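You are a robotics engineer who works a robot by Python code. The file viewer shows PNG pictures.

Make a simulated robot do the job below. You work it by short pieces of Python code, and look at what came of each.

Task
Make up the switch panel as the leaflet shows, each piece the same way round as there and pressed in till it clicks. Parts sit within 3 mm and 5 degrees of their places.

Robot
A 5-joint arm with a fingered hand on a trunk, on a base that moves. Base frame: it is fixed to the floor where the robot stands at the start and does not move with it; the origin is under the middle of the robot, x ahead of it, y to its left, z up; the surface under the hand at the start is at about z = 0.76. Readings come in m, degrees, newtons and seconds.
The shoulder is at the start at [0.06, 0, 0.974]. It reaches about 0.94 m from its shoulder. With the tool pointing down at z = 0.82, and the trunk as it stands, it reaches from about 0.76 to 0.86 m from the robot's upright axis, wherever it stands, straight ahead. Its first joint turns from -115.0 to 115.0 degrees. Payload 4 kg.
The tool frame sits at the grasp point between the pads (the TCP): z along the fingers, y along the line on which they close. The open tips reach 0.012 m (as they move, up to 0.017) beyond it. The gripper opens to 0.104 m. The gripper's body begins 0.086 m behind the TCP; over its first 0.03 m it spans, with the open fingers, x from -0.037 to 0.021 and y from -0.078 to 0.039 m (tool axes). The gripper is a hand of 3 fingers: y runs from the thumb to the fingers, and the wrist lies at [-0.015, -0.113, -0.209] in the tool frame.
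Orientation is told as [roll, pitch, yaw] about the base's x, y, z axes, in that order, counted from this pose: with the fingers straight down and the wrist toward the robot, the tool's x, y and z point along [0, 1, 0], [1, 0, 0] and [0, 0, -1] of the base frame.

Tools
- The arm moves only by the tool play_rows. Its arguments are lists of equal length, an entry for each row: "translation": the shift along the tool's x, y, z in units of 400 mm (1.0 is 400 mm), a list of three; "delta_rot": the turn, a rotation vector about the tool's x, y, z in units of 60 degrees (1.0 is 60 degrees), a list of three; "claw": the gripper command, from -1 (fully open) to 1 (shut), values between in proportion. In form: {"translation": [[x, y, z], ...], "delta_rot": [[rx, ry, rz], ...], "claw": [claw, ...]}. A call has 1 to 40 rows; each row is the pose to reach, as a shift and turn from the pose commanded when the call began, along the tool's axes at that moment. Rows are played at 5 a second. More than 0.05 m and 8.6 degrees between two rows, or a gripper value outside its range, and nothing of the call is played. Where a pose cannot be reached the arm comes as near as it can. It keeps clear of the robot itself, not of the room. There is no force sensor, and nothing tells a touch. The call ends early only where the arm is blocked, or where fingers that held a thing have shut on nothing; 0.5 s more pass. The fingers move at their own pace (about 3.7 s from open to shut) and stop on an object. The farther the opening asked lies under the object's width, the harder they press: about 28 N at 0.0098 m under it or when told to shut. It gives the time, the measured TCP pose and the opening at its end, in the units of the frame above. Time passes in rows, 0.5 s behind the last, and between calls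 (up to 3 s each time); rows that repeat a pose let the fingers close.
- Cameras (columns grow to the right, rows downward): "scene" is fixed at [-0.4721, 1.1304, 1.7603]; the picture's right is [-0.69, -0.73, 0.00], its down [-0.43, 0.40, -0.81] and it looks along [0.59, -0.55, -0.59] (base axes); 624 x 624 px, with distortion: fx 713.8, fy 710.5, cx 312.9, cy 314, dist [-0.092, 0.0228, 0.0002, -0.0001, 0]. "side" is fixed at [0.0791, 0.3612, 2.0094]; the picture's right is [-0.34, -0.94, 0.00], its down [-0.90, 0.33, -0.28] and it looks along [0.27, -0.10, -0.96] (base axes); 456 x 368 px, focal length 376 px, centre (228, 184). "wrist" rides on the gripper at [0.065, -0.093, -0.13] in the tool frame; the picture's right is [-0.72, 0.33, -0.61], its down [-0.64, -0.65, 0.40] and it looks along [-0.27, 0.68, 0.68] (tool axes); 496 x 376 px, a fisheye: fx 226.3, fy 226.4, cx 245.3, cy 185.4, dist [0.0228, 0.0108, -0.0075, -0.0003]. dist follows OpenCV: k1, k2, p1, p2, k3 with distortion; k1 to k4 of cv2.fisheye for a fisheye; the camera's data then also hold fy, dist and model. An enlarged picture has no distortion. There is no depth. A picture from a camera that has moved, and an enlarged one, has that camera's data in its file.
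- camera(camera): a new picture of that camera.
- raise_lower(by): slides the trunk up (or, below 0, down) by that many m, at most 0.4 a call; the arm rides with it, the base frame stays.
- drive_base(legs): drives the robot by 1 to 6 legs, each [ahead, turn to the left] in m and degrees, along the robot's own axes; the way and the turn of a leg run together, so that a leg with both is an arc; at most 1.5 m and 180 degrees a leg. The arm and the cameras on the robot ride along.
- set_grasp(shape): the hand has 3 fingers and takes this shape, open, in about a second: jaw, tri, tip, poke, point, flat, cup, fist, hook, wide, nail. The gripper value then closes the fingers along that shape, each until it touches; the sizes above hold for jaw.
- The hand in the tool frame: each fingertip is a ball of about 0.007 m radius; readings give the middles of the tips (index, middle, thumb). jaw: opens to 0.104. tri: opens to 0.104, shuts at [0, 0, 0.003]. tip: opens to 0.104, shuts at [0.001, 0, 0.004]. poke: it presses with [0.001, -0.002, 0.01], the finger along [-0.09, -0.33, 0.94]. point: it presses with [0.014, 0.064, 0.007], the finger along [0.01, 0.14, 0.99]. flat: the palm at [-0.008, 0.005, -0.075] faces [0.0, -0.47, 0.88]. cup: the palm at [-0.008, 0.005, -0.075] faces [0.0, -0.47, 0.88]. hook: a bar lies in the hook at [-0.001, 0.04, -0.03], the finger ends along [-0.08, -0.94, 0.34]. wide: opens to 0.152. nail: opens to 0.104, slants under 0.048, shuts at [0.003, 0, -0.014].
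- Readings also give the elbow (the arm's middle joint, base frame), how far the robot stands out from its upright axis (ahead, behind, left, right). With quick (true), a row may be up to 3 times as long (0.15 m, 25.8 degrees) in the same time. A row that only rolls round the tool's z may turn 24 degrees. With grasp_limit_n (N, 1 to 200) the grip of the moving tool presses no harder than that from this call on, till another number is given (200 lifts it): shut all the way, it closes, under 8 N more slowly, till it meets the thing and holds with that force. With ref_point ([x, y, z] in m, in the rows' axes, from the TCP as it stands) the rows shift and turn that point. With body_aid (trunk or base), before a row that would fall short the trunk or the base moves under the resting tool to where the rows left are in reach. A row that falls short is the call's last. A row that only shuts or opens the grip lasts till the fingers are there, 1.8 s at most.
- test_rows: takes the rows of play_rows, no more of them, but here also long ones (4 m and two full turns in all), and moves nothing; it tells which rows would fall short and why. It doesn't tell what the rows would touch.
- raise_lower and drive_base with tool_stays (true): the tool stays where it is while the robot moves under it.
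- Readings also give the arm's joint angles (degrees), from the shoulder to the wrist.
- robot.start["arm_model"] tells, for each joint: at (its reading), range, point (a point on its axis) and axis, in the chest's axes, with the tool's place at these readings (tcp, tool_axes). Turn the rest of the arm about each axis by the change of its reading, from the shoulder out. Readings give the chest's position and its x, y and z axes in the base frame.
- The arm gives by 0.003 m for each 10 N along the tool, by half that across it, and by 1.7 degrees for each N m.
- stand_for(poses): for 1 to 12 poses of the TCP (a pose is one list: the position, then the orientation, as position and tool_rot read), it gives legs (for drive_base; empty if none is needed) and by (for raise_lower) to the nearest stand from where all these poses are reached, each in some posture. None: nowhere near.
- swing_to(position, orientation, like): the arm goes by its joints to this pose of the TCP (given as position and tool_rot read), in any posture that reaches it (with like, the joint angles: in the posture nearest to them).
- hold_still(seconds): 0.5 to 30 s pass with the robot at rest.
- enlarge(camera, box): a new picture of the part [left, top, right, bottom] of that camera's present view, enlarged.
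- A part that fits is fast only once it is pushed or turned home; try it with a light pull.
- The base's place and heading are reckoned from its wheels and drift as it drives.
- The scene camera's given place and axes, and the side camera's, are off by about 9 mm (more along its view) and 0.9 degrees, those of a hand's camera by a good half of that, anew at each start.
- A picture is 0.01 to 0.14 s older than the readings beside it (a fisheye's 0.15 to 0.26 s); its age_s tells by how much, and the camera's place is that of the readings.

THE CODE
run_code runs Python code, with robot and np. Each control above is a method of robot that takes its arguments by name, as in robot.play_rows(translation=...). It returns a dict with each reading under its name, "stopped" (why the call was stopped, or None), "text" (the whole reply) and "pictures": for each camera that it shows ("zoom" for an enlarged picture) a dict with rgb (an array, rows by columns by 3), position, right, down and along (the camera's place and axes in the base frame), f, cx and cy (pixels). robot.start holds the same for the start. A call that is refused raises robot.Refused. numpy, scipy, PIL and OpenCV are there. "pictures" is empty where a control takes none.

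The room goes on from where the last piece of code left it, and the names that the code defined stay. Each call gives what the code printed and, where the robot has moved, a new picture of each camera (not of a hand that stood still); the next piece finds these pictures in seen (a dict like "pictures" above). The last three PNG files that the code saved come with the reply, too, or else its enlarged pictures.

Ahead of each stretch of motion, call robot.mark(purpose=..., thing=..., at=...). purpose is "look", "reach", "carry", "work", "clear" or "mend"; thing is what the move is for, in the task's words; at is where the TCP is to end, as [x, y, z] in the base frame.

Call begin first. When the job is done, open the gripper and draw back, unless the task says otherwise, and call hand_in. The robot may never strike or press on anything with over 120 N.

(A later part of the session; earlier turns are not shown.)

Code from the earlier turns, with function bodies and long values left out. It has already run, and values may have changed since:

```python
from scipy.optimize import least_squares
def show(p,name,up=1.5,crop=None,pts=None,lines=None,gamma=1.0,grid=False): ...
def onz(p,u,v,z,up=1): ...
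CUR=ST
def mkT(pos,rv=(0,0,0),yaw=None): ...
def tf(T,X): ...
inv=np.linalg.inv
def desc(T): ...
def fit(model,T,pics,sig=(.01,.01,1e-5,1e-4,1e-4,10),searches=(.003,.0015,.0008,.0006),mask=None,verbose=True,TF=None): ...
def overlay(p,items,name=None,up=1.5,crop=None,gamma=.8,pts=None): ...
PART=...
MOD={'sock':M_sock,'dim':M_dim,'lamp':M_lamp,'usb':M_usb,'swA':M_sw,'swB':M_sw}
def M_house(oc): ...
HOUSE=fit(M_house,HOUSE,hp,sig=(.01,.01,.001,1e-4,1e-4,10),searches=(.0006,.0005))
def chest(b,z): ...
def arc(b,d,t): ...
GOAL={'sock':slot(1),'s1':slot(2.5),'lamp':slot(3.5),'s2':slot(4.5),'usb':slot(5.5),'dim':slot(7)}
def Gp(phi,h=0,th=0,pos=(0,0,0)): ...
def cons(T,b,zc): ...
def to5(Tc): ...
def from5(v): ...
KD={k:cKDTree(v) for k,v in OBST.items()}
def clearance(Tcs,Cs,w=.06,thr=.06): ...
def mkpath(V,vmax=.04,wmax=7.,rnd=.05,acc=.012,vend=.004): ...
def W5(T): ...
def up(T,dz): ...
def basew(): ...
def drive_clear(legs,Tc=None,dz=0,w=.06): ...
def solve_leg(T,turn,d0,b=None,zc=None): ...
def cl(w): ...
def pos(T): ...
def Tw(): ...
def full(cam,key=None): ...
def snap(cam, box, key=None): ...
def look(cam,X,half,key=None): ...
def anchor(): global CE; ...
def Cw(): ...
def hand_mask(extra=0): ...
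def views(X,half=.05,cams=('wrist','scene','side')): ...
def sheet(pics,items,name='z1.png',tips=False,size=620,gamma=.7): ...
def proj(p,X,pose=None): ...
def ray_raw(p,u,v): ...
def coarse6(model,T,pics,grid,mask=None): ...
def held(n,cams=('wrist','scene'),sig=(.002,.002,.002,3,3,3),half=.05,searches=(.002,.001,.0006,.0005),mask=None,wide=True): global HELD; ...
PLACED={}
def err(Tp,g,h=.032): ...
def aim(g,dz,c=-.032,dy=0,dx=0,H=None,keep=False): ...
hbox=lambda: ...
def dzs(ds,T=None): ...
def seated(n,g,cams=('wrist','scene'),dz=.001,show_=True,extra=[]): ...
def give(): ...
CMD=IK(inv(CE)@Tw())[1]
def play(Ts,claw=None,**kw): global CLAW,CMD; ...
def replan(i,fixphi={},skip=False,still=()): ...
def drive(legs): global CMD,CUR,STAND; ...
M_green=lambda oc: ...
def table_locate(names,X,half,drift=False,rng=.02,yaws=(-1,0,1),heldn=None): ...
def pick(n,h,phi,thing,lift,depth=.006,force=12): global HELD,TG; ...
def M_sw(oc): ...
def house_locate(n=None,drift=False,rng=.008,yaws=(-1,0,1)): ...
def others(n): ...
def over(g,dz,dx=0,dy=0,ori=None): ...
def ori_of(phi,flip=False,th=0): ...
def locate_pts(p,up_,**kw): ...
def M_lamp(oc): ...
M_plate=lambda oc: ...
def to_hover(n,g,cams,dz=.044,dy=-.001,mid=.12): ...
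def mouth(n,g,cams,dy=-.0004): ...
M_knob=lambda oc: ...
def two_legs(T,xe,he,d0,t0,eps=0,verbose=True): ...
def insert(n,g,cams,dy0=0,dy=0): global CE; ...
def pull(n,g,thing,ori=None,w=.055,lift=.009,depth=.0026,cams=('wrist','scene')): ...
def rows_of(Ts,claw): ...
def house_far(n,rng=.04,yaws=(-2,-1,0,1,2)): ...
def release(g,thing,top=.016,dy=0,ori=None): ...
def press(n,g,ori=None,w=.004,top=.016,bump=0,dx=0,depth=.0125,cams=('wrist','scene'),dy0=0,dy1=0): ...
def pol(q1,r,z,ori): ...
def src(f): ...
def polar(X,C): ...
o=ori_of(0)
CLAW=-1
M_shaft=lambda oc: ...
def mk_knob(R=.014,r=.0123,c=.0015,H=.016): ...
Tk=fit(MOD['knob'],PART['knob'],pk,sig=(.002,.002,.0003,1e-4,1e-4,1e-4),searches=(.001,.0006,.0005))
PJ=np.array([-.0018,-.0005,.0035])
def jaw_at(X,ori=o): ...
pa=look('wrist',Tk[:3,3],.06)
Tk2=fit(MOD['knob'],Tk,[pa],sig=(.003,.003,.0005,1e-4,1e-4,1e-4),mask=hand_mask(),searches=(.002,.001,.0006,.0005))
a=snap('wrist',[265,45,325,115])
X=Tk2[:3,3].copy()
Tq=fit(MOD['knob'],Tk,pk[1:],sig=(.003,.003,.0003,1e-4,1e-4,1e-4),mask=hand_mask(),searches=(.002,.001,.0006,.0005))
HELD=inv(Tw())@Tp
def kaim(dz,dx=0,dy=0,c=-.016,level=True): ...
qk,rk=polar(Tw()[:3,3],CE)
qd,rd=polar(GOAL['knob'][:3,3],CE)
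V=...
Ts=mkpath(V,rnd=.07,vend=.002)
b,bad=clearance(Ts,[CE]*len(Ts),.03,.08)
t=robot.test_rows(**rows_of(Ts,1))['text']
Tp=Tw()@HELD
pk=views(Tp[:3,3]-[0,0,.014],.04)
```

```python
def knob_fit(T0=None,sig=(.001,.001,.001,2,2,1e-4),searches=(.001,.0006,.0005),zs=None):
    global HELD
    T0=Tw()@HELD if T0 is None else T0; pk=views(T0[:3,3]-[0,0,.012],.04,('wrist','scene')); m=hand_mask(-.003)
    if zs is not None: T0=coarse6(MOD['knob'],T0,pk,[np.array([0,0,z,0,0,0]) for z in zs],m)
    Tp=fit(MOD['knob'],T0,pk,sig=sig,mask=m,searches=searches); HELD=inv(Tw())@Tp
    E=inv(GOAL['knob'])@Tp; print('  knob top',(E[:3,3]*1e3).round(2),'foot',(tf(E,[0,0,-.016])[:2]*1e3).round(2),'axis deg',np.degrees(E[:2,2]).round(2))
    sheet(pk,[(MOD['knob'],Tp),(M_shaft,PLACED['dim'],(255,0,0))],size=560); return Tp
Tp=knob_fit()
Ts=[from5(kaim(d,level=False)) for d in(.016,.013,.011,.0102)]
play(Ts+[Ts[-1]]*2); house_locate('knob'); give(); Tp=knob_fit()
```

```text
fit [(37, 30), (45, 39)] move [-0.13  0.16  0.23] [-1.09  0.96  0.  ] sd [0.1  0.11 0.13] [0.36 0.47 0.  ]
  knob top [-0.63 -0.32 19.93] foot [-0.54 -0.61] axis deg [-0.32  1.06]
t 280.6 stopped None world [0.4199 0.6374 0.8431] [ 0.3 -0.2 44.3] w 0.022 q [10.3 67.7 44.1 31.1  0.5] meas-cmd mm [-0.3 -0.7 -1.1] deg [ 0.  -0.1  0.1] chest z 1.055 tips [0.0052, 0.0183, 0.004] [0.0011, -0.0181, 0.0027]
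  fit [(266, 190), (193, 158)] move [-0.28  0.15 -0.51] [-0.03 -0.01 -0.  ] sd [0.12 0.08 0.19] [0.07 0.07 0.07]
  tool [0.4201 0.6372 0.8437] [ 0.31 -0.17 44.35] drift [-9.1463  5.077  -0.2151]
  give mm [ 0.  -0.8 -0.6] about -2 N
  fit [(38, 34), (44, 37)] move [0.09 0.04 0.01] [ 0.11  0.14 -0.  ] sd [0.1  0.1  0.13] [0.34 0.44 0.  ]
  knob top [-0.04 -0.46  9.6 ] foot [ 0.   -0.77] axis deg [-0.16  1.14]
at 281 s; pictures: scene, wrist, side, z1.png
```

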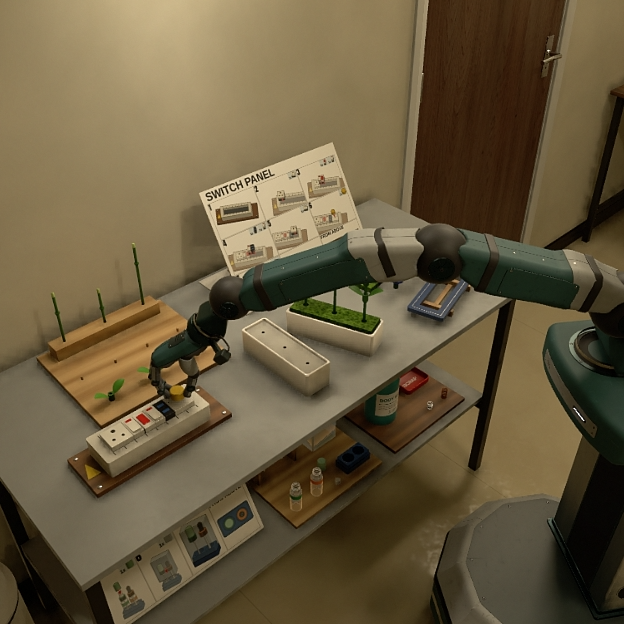

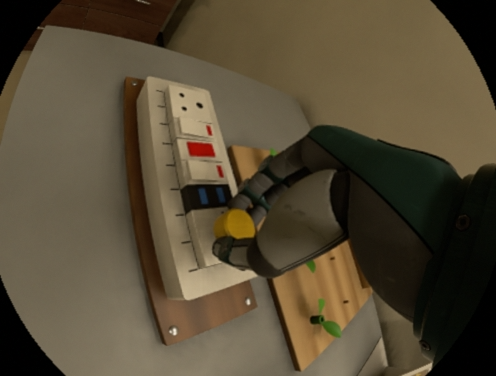

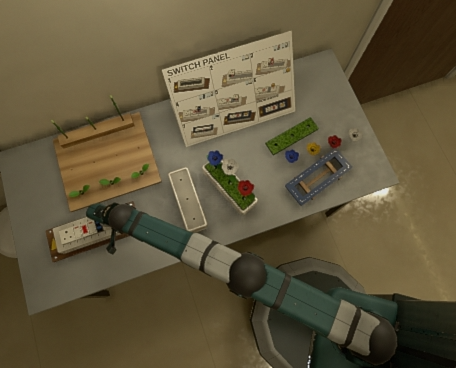

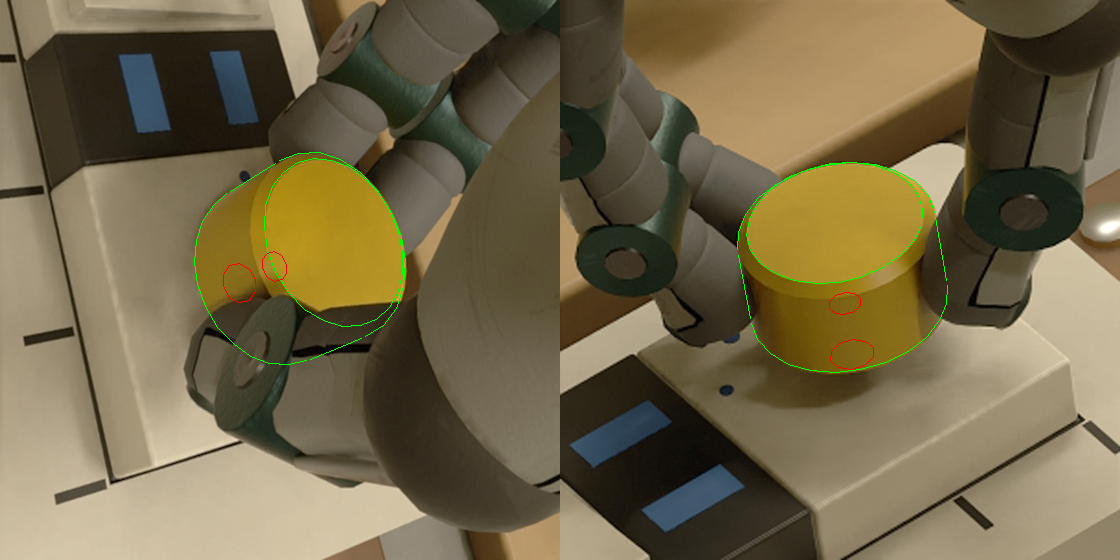

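```python
anchor()
Ts=[from5(kaim(d,dy=y,level=False)) for d,y in((.009,0),(.008,0),(.0065,0),(.0045,-.0001),(.0025,-.0001),(.001,-.0001))]
play(Ts+[Ts[-1]]*2); house_locate('knob'); give(); Tp=knob_fit(zs=np.arange(-.001,.005,.0005))
```

```text
t 282.7 stopped None world [0.4209 0.6377 0.8349] [ 0.3 -0.2 44.4] w 0.0205 q [10.4 68.5 43.8 30.5  0.5] meas-cmd mm [ 0.7 -0.2 -0.1] deg [-0. -0.  0.] chest z 1.055 tips [0.0065, 0.0184, 0.0037] [-0.0006, -0.0175, 0.0032]
  fit [(261, 187), (193, 176)] move [ 0.33  0.24 -0.7 ] [-0.03 -0.01 -0.  ] sd [0.12 0.08 0.19] [0.07 0.07 0.07]
  tool [0.4205 0.6374 0.8356] [ 0.31 -0.21 44.35] drift [-9.1463  5.077  -0.2151]
  give mm [ 0.4 -0.4  0.6] about 2 N
  coarse6 [0. 0. 0. 0. 0. 0.] 4.5
  fit [(38, 33), (45, 34)] move [ 0.06 -0.25 -0.15] [ 0.69 -0.7  -0.  ] sd [0.1  0.1  0.13] [0.35 0.47 0.  ]
  knob top [ 0.57 -0.37  1.45] foot [ 0.63 -0.41] axis deg [-0.22  0.12]
at 283 s; pictures: scene, wrist, side, z1.png
```

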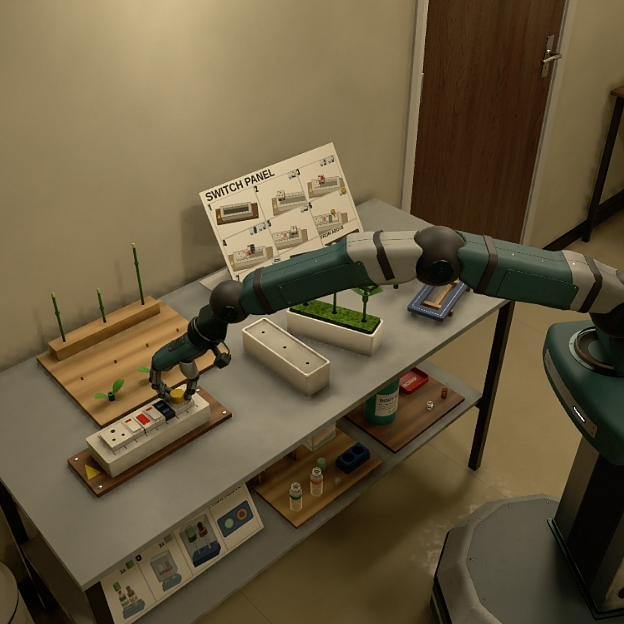

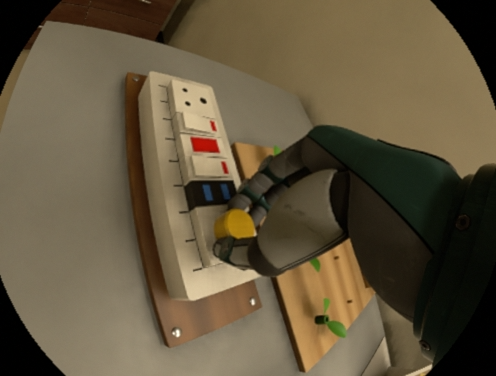

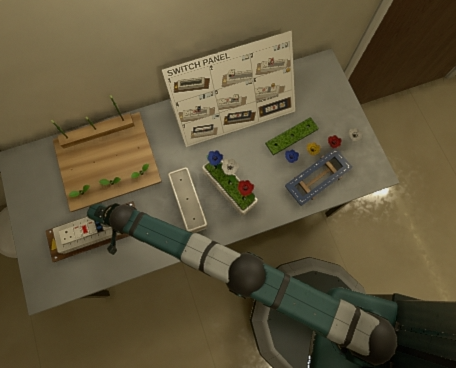

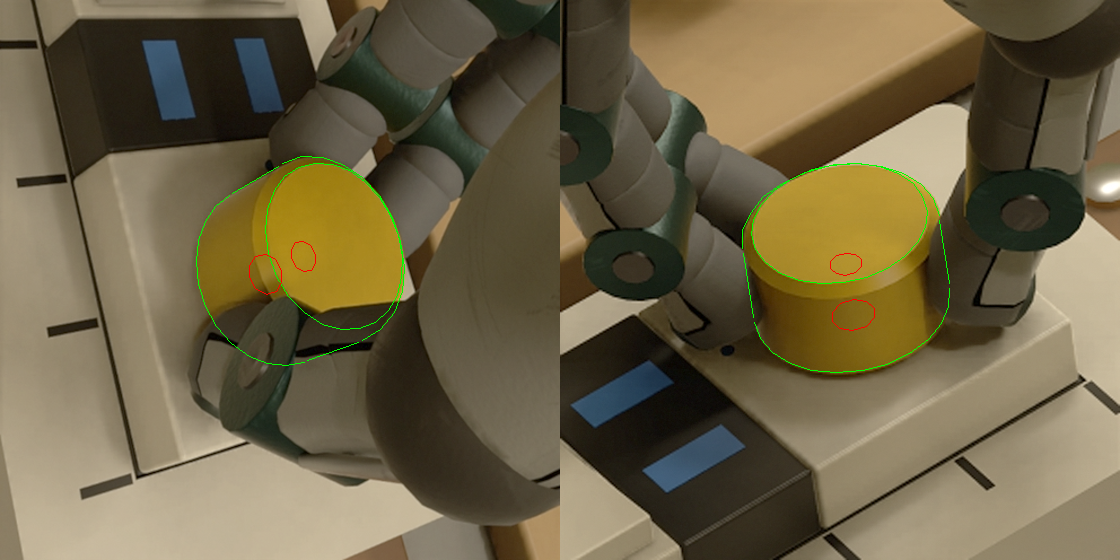

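```python
robot.mark(purpose='work',thing='dimmer knob',at=pos(up(Tw(),-.0015)))
Ts=dzs([-.001,-.0025,-.0045,-.007,-.007,-.007]); play(Ts,grasp_limit_n=20); house_locate('knob'); give(); Tp=knob_fit(zs=np.arange(-.002,.003,.0005)); sheet(views(GOAL['knob'][:3,3]-[0,0,.012],.03,('wrist','scene')),[],name='z2.png',size=700)
```

```text
t 284.0 stopped None world [0.4204 0.6371 0.8338] [ 0.3 -0.4 44.3] w 0.0209 q [10.3 68.6 44.  30.   0.6] meas-cmd mm [ 0.2 -0.8  5.7] deg [-0.2 -0.   0.1] chest z 1.0534 tips [0.0066, 0.0181, 0.0026] [0.0005, -0.0176, 0.003]
  fit [(260, 182), (192, 175)] move [ 0.42  0.06 -0.1 ] [-0.   -0.02  0.  ] sd [0.12 0.08 0.19] [0.07 0.07 0.07]
  tool [0.42   0.6371 0.8339] [ 0.32 -0.38 44.33] drift [-9.1463  5.077  -0.2151]
  give mm [-0.2 -0.8  5.8] about 19 N
  coarse6 [0.    0.    0.001 0.    0.    0.   ] 3.95
  fit [(37, 33), (44, 35)] move [ 0.6   0.29 -0.34] [-0.4  -0.42  0.  ] sd [0.1  0.1  0.13] [0.35 0.47 0.  ]
  knob top [ 0.24 -0.13  0.36] foot [ 0.49 -0.13] axis deg [-0.92 -0.  ]
at 284 s; pictures: scene, wrist, side, z1.png, z2.png
```

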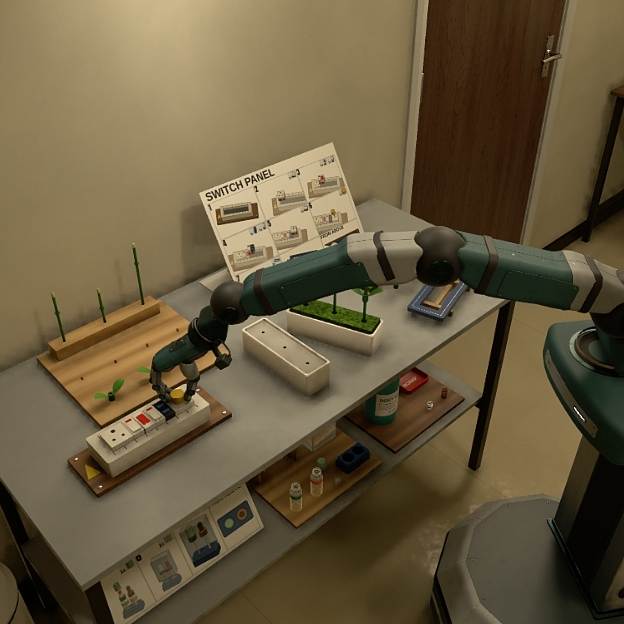

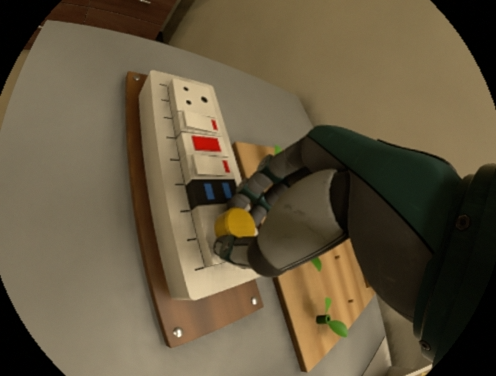

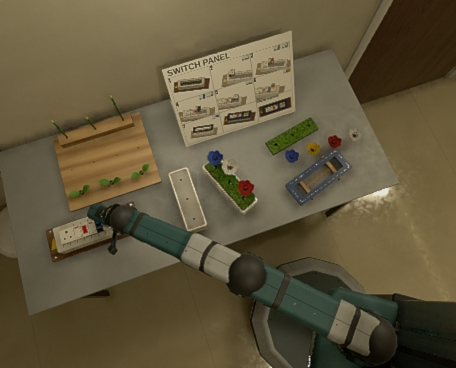

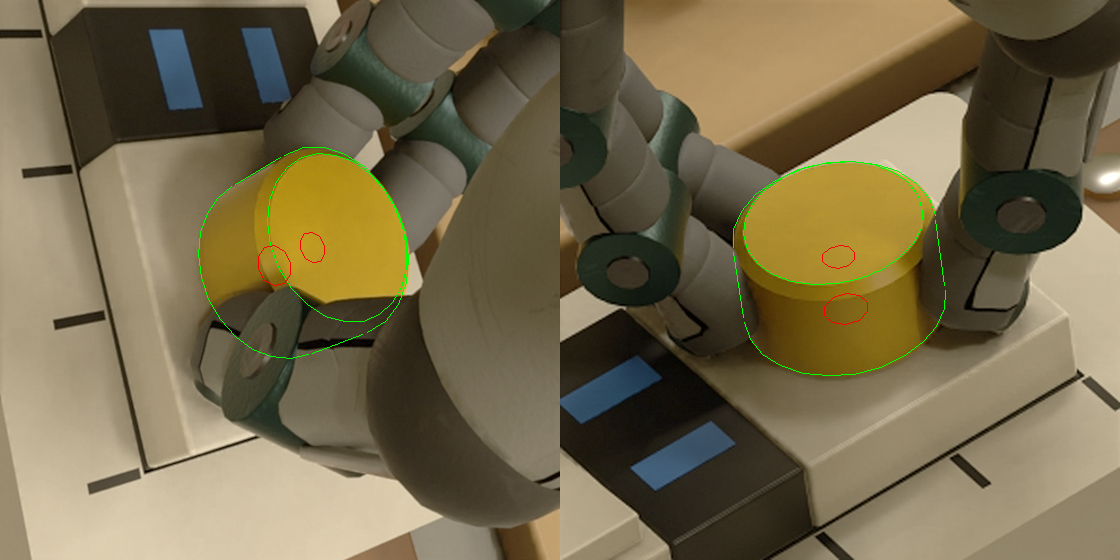

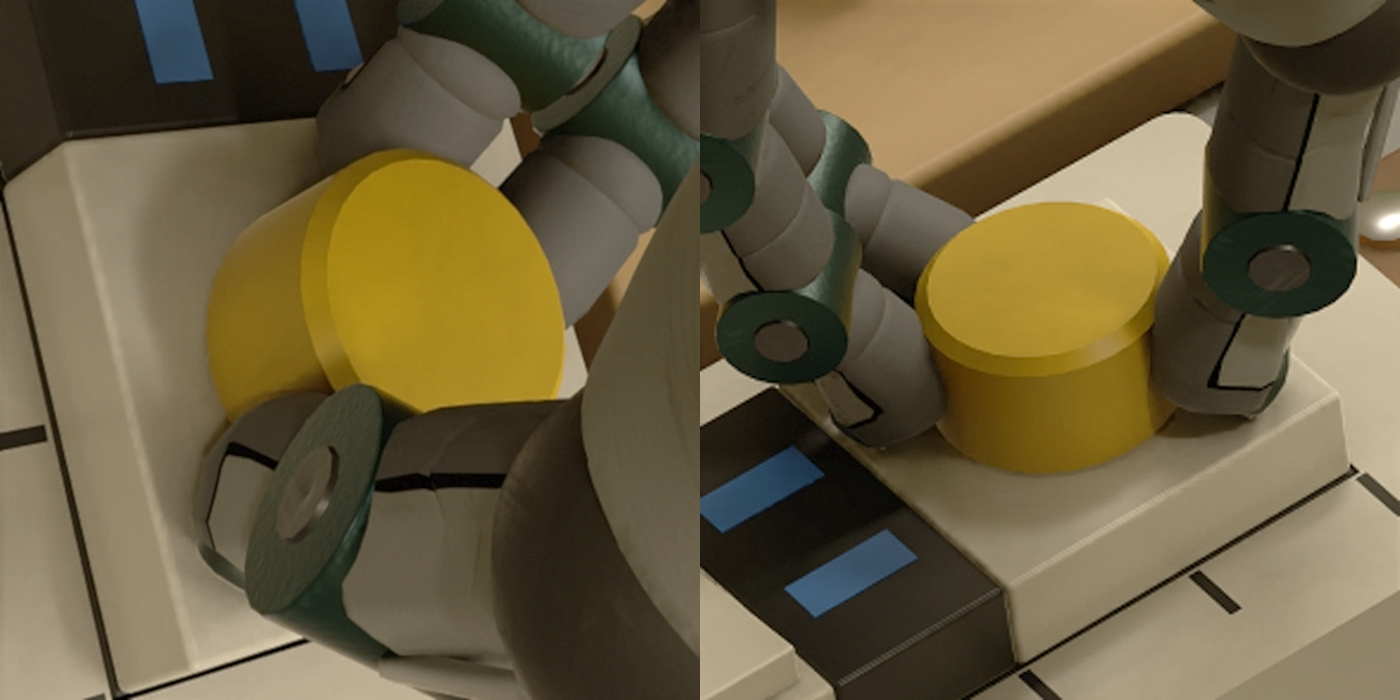

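```python
Ts=dzs([.003,.0058,.0072,.0086,.0086,.0086]); play(Ts,grasp_limit_n=12); house_locate('knob'); give(); Tp=knob_fit(zs=np.arange(-.003,.002,.0005))
```

```text
t 285.3 stopped None world [0.4196 0.6382 0.8345] [ 0.4 -0.2 44.3] w 0.0216 q [10.3 68.3 44.2 30.3  0.5] meas-cmd mm [-0.5  0.3 -2.1] deg [-0.  0.  0.] chest z 1.0554 tips [0.0059, 0.0189, 0.0028] [0.0002, -0.0171, 0.0029]
  fit [(260, 188), (189, 167)] move [-0.28  0.69 -0.11] [ 0.02 -0.02 -0.03] sd [0.12 0.08 0.19] [0.07 0.07 0.07]
  tool [0.4199 0.6375 0.8346] [ 0.35 -0.15 44.36] drift [-9.1463  5.077  -0.2151]
  give mm [-0.2 -0.4 -2. ] about -7 N
  coarse6 [ 0.      0.     -0.0005  0.      0.      0.    ] 4.24
  fit [(36, 31), (47, 38)] move [-0.28 -0.28 -0.25] [-0.02 -0.19 -0.  ] sd [0.1  0.1  0.13] [0.35 0.46 0.  ]
  knob top [ 0.2  -0.12  0.36] foot [ 0.45 -0.13] axis deg [-0.88  0.02]
at 285 s; pictures: scene, wrist, side, z1.png
```

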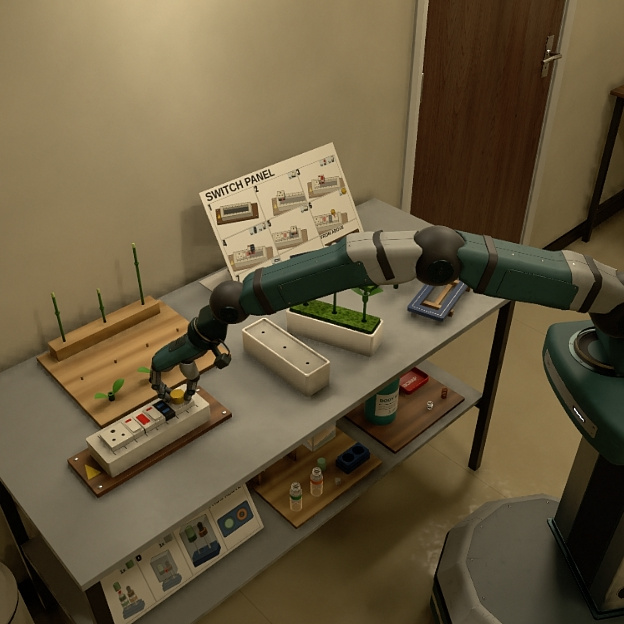

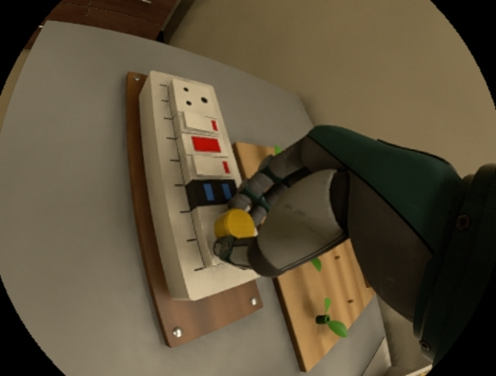

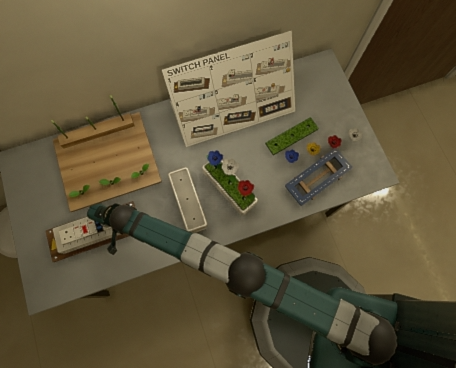

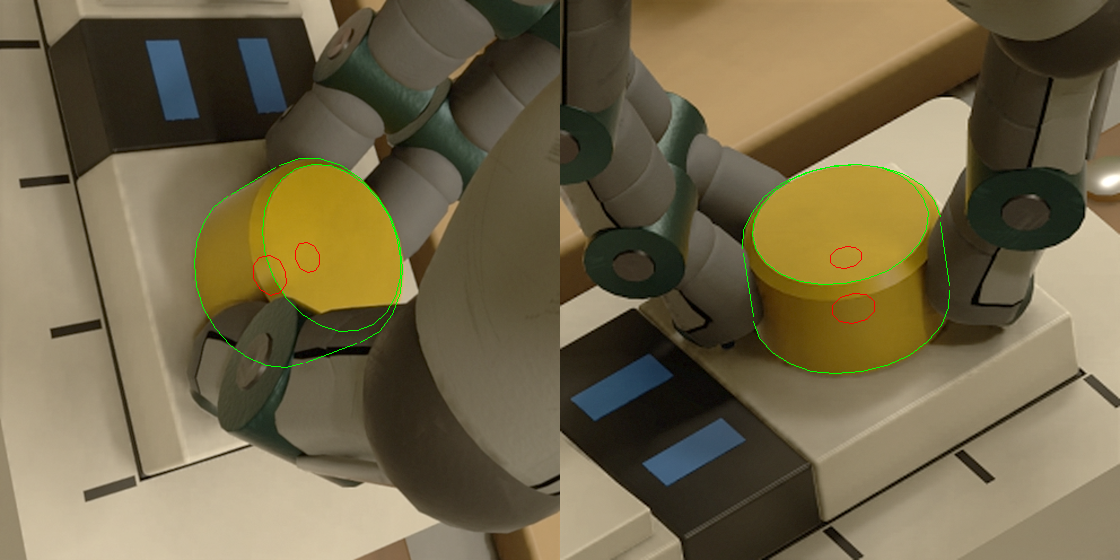

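```python
PLACED['knob']=Tp; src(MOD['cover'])
pc=views(PART['cover'][:3,3],.13,('scene','side'))
Tc=fit(MOD['cover'],PART['cover'],pc,sig=(.002,.002,.001,.3,.3,1),searches=(.001,.0006,.0005)); print(desc(Tc),desc(PART['cover']))
sheet(pc,[(MOD['cover'],Tc)],size=800,name='z1.png'); sheet(pc,[],size=800,name='z2.png')
GC=Gp(0,0); GC[:3,3]=np.array([0,0,-.005])-GC[:3,:3]@PJ
TGc=Tc@GC
b1=arc(basew(),-.07,36); l2=solve_leg(TGc,-4,-.27,b1); legs=[[-.07,36],l2]; b2=arc(b1,*l2)
l3=solve_leg(GOAL['cover']@GC,-8,.9,b2)
```

```text
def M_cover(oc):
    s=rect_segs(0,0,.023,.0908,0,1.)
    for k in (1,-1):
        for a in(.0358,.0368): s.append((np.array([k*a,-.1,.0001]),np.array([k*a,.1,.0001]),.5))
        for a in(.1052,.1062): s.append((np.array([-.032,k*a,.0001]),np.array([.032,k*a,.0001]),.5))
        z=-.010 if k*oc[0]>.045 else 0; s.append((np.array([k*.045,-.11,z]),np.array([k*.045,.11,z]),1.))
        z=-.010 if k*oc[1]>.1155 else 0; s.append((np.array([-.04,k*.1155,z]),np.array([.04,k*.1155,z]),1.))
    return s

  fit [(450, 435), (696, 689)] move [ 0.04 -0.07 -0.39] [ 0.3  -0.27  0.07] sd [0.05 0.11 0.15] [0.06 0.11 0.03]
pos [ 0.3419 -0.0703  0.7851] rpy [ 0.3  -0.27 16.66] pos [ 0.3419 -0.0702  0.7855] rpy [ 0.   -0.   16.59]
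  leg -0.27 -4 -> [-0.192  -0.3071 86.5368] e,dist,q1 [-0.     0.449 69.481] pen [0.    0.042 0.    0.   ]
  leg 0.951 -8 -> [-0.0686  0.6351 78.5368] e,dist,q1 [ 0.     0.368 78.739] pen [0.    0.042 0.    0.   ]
at 285 s; pictures: z1.png, z2.png
```

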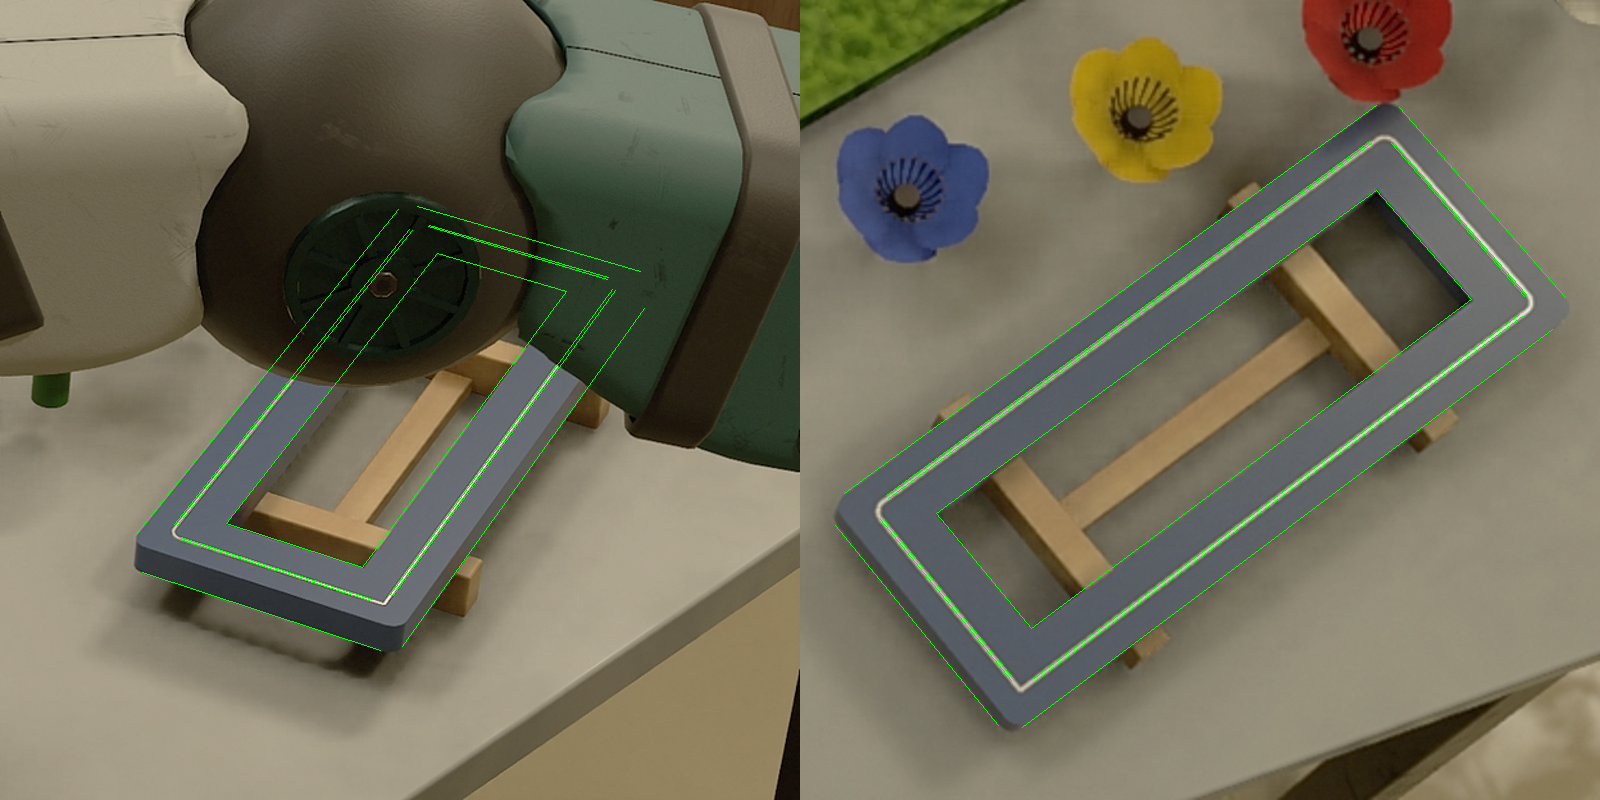

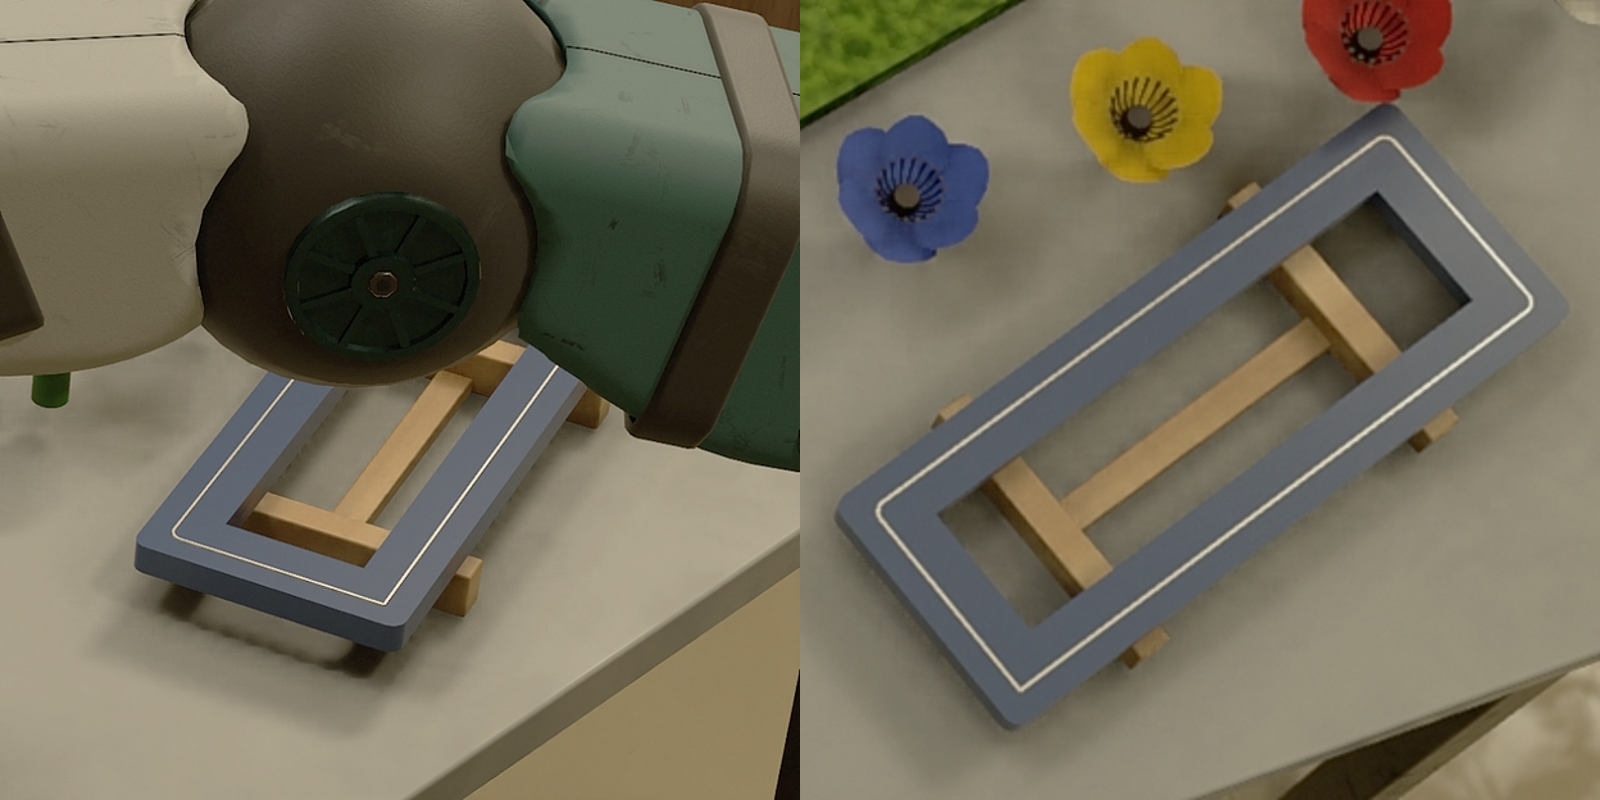

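```python
PART['cover']=mkT([.3419,-.0703,.7853],yaw=16.63); Tc=PART['cover']
P=tf(inv(Tc),KD['heads'].data); near=P[(abs(P[:,1]+.035)<.04)&(P[:,0]<.13)]; print(near.min(0),near.max(0),len(near))
for z in (.79,.80,.81,.82): print(z,[ (tf(inv(Tc),onz(pc[1],u-800+(pc[1]['rgb'].shape[1]/pc[1]['rgb'].shape[0]-1)*400,v,z,800/pc[1]['rgb'].shape[0]))*1e3).round(0) for u,v in [(1146,108),(1130,181),(1075,120),(1095,150),(912,187),(985,180),(950,245)]])
GC[:3,3]=np.array([0,.02,-.005])-GC[:3,:3]@PJ; TGc=Tc@GC
b1=arc(basew(),-.06,36); l2=solve_leg(TGc,-4,-.27,b1); legs=[[-.06,36],l2]; b2=arc(b1,*l2); l3=solve_leg(GOAL['cover']@GC,-6,.9,b2)
qd,rd=polar(Tw()[:3,3],CE)
TsA=mkpath([W5(up(CE@CMD,-.002)),W5(up(CE@CMD,.05)),pol(24,.51,.90,o)],rnd=.03); clearance(TsA,[CE]*len(TsA),.104,.1); drive_clear(legs,TsA[-1],w=.104)
C2=chest(b2,CE[2,3]); qc,rc=polar(TGc[:3,3],C2); print(qc,rc)
TsB=mkpath([to5(TsA[-1]),pol(qc-12,.51,.885,o),to5(inv(C2)@up(TGc,.06))],rnd=.08); clearance(TsB,[C2]*len(TsB),.104,.1)
```

```text
[ 0.0585 -0.0723  0.0177] [0.1264 0.003  0.0177] 16
0.79 [array([ 87., -47.,   5.]), array([ 71., -27.,   5.]), array([ 98., -26.,   5.]), array([ 86., -25.,   5.]), array([111.,  30.,   5.]), array([99., 10.,  5.]), array([89., 33.,  5.])]
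0.8 [array([ 86., -43.,  15.]), array([ 70., -23.,  15.]), array([ 96., -22.,  15.]), array([ 84., -21.,  15.]), array([109.,  34.,  15.]), array([97., 14., 15.]), array([87., 36., 15.])]
0.81 [array([ 84., -39.,  25.]), array([ 68., -19.,  25.]), array([ 94., -18.,  25.]), array([ 83., -17.,  25.]), array([107.,  37.,  25.]), array([95., 18., 25.]), array([85., 40., 25.])]
0.82 [array([ 82., -34.,  35.]), array([ 66., -15.,  35.]), array([ 92., -14.,  35.]), array([ 81., -12.,  35.]), array([105.,  41.,  35.]), array([93., 22., 35.]), array([83., 44., 35.])]
  leg -0.253 -4 -> [-0.1886 -0.2806 86.5368] e,dist,q1 [ 0.     0.439 69.909] pen [0.     0.0386 0.     0.    ]
  leg 0.942 -6 -> [-0.0827  0.6547 80.5368] e,dist,q1 [ 0.     0.384 80.739] pen [0.     0.0386 0.     0.    ]
  clear {'leaves': (0.06, 'finger'), 'planter': (0.063, 'thumb'), 'flowers': (0.075, 'finger')} q [10.15 19.02 44.19  1.57  0.    0.4 ] [ 25.69  67.8  122.41  32.65   0.02   0.67] 
  ends [-0.1886 -0.2806 86.5368]
  clear {} q [ 25.69  19.02 122.41   1.57   0.     0.4 ] [ 25.69  19.02 122.41   1.57   0.     0.4 ] 
68.33123474062013 0.5485932596536569
  clear {'flowers': (0.071, 'finger'), 'sample': (0.093, 'finger'), 'heads': (0.033, 'finger')} q [ 26.59  17.43 115.27  -3.13   0.     0.38] [ 69.91  30.87 126.56   1.34   0.01   0.43]
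at 285 s; pictures: none, as the robot has not moved
```

```python
robot.mark(purpose='clear',thing='dimmer knob',at=pos(CE@TsA[-1]))
T0=dzs([-.002])[0]; n=len(TsA)
play([T0,T0]+TsA,[1,cl(.04)]+[cl(.04)]*3+[-1]*(n-3))
robot.mark(purpose='reach',thing='cover frame',at=pos(TGc))
drive(legs)
pw=full('wrist'); overlay(pw,[(M_house,HOUSE),(M_plate,HOUSE),(MOD['cover'],Tc)],'z1.png',up=2)
pv=views(GOAL['knob'][:3,3]-[0,0,.012],.035,('scene','side')); sheet(pv,[(MOD['knob'],GOAL['knob'])],name='z2.png',size=500)
```

```text
t 289.4 stopped None world [0.3091 0.3352 0.9016] [ 0.4 -0.3 28.8] w 0.0984 q [ 25.8  18.6 122.9   1.2   0.7] meas-cmd mm [-0.3 -2.1  0.5] deg [-0.2  0.1  0. ] chest z 1.0555 tips [0.0065, 0.0578, 0.003] [0.0001, -0.059, 0.0017]
  FK-CMD [-1.4  0.   1.5]
t 292.9 stopped None world [0.053  0.2326 0.9007] [ 0.4 -0.2 60.4] w 0.0984 q [ 25.8  18.6 122.9   1.2   0.6] meas-cmd mm [-0.  0.  0.] deg [-0.  0.  0.] chest z 1.054 tips [0.0065, 0.0578, 0.003] [0.0001, -0.059, 0.0017]
base [-0.1843 -0.2787 86.6734] [-0.1743, -0.2851, 86.9]
at 293 s; pictures: scene, wrist, side, z1.png, z2.png
```

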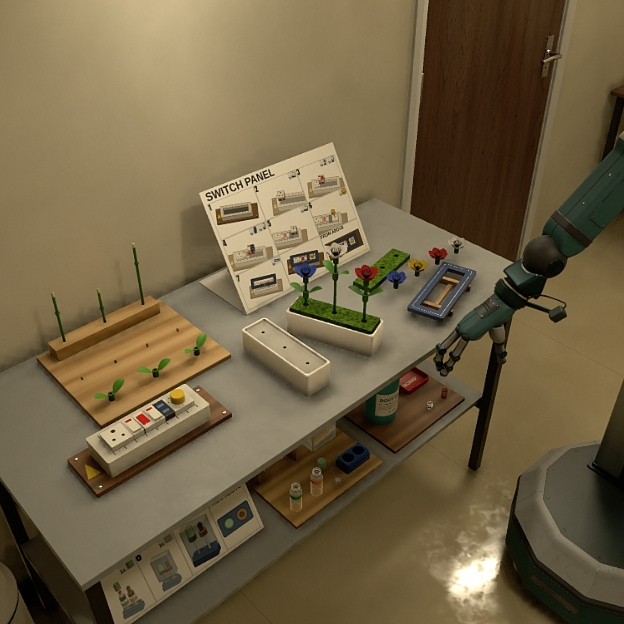

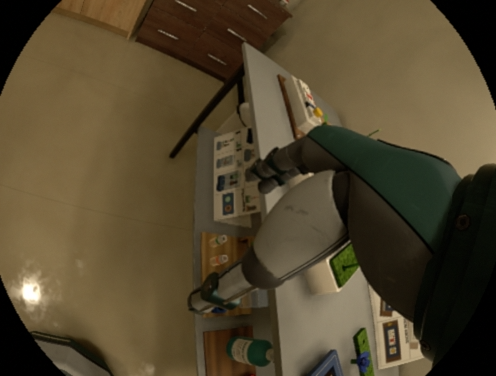

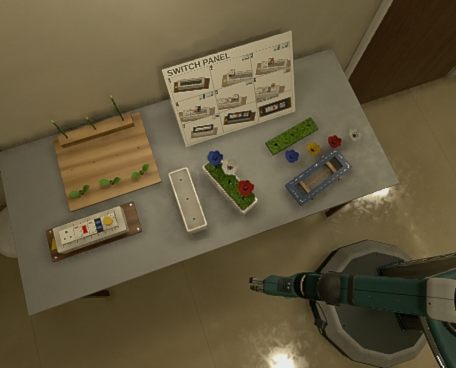

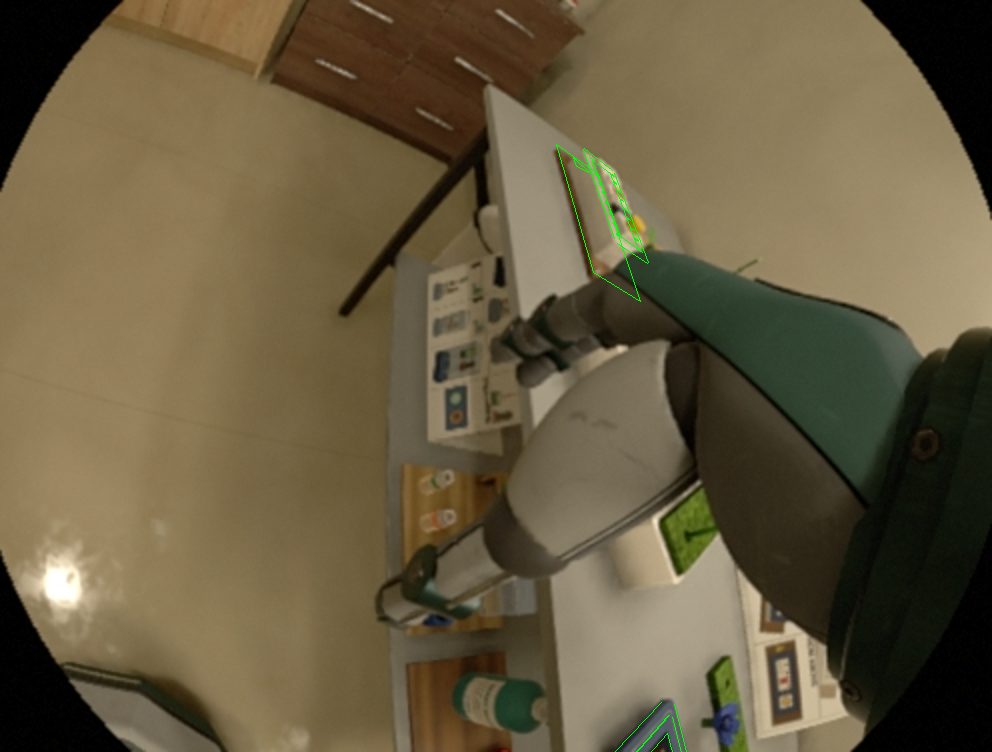

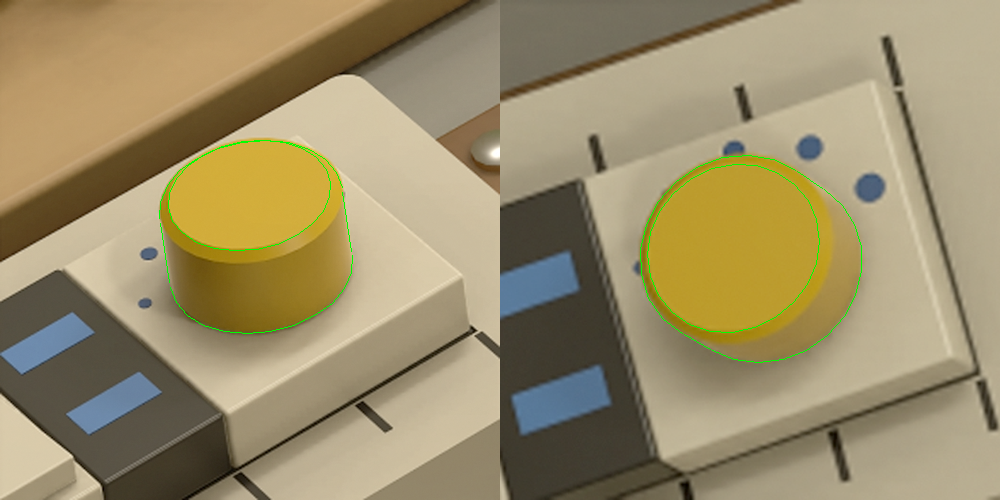

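```python
qc,rc=polar(TGc[:3,3],CE)
TsB=mkpath([to5(CMD),pol(qc-12,.51,.885,o),jaw_at(tf(Tc,[0,.02,.045]))],rnd=.08); b,bad=clearance(TsB,[CE]*len(TsB),.104,.1); assert not bad
play(TsB+[TsB[-1]]*2)
pw,pa,items=table_locate(['cover'],Tc[:3,3],.12,drift=True,rng=.012); anchor(); print(basew(),cons(TGc,basew(),CE[2,3]))
sheet([pw,pa],items,size=700,tips=True)
pc=views(tf(Tc,[.03,0,.02]),.09,('scene','side')); sheet(pc,[],size=700,name='z2.png',tips=True)
```

```text
clear {'flowers': (0.067, 'finger'), 'sample': (0.09, 'finger'), 'heads': (0.025, 'finger')} q [ 26.7   17.16 116.13  -4.81   0.     0.38] [ 70.07  31.69 126.83   0.98   0.59   0.43] 
t 296.2 stopped None world [ 0.3372 -0.0494  0.8339] [ 0.   0.2 16.6] w 0.0984 q [ 70.1  31.8 115.9  -4.5   0.1] meas-cmd mm [ 1.1 -0.1  0.1] deg [0.1 0.1 0.1] chest z 1.0539 tips [0.0065, 0.0578, 0.003] [0.0001, -0.059, 0.0017]
  coarse -1.0 1.0 0 score 3.76 next 2.91
  fit [(461, 436), (450, 441)] move [-0.05 -0.11  0.21] [ 0.03 -0.01 -0.45] sd [0.09 0.12 0.14] [0.06 0.07 0.05]
  tool [ 0.3383 -0.0503  0.8336] [ 0.   0.2 17. ] drift [-8.5097  1.4625  0.2374]
[-0.18   -0.2835 87.0735] (np.float64(-0.6795176181159661), np.float64(0.43260861984542254), np.float64(69.76583961355595))
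at 296 s; pictures: scene, wrist, side, z1.png, z2.png
```

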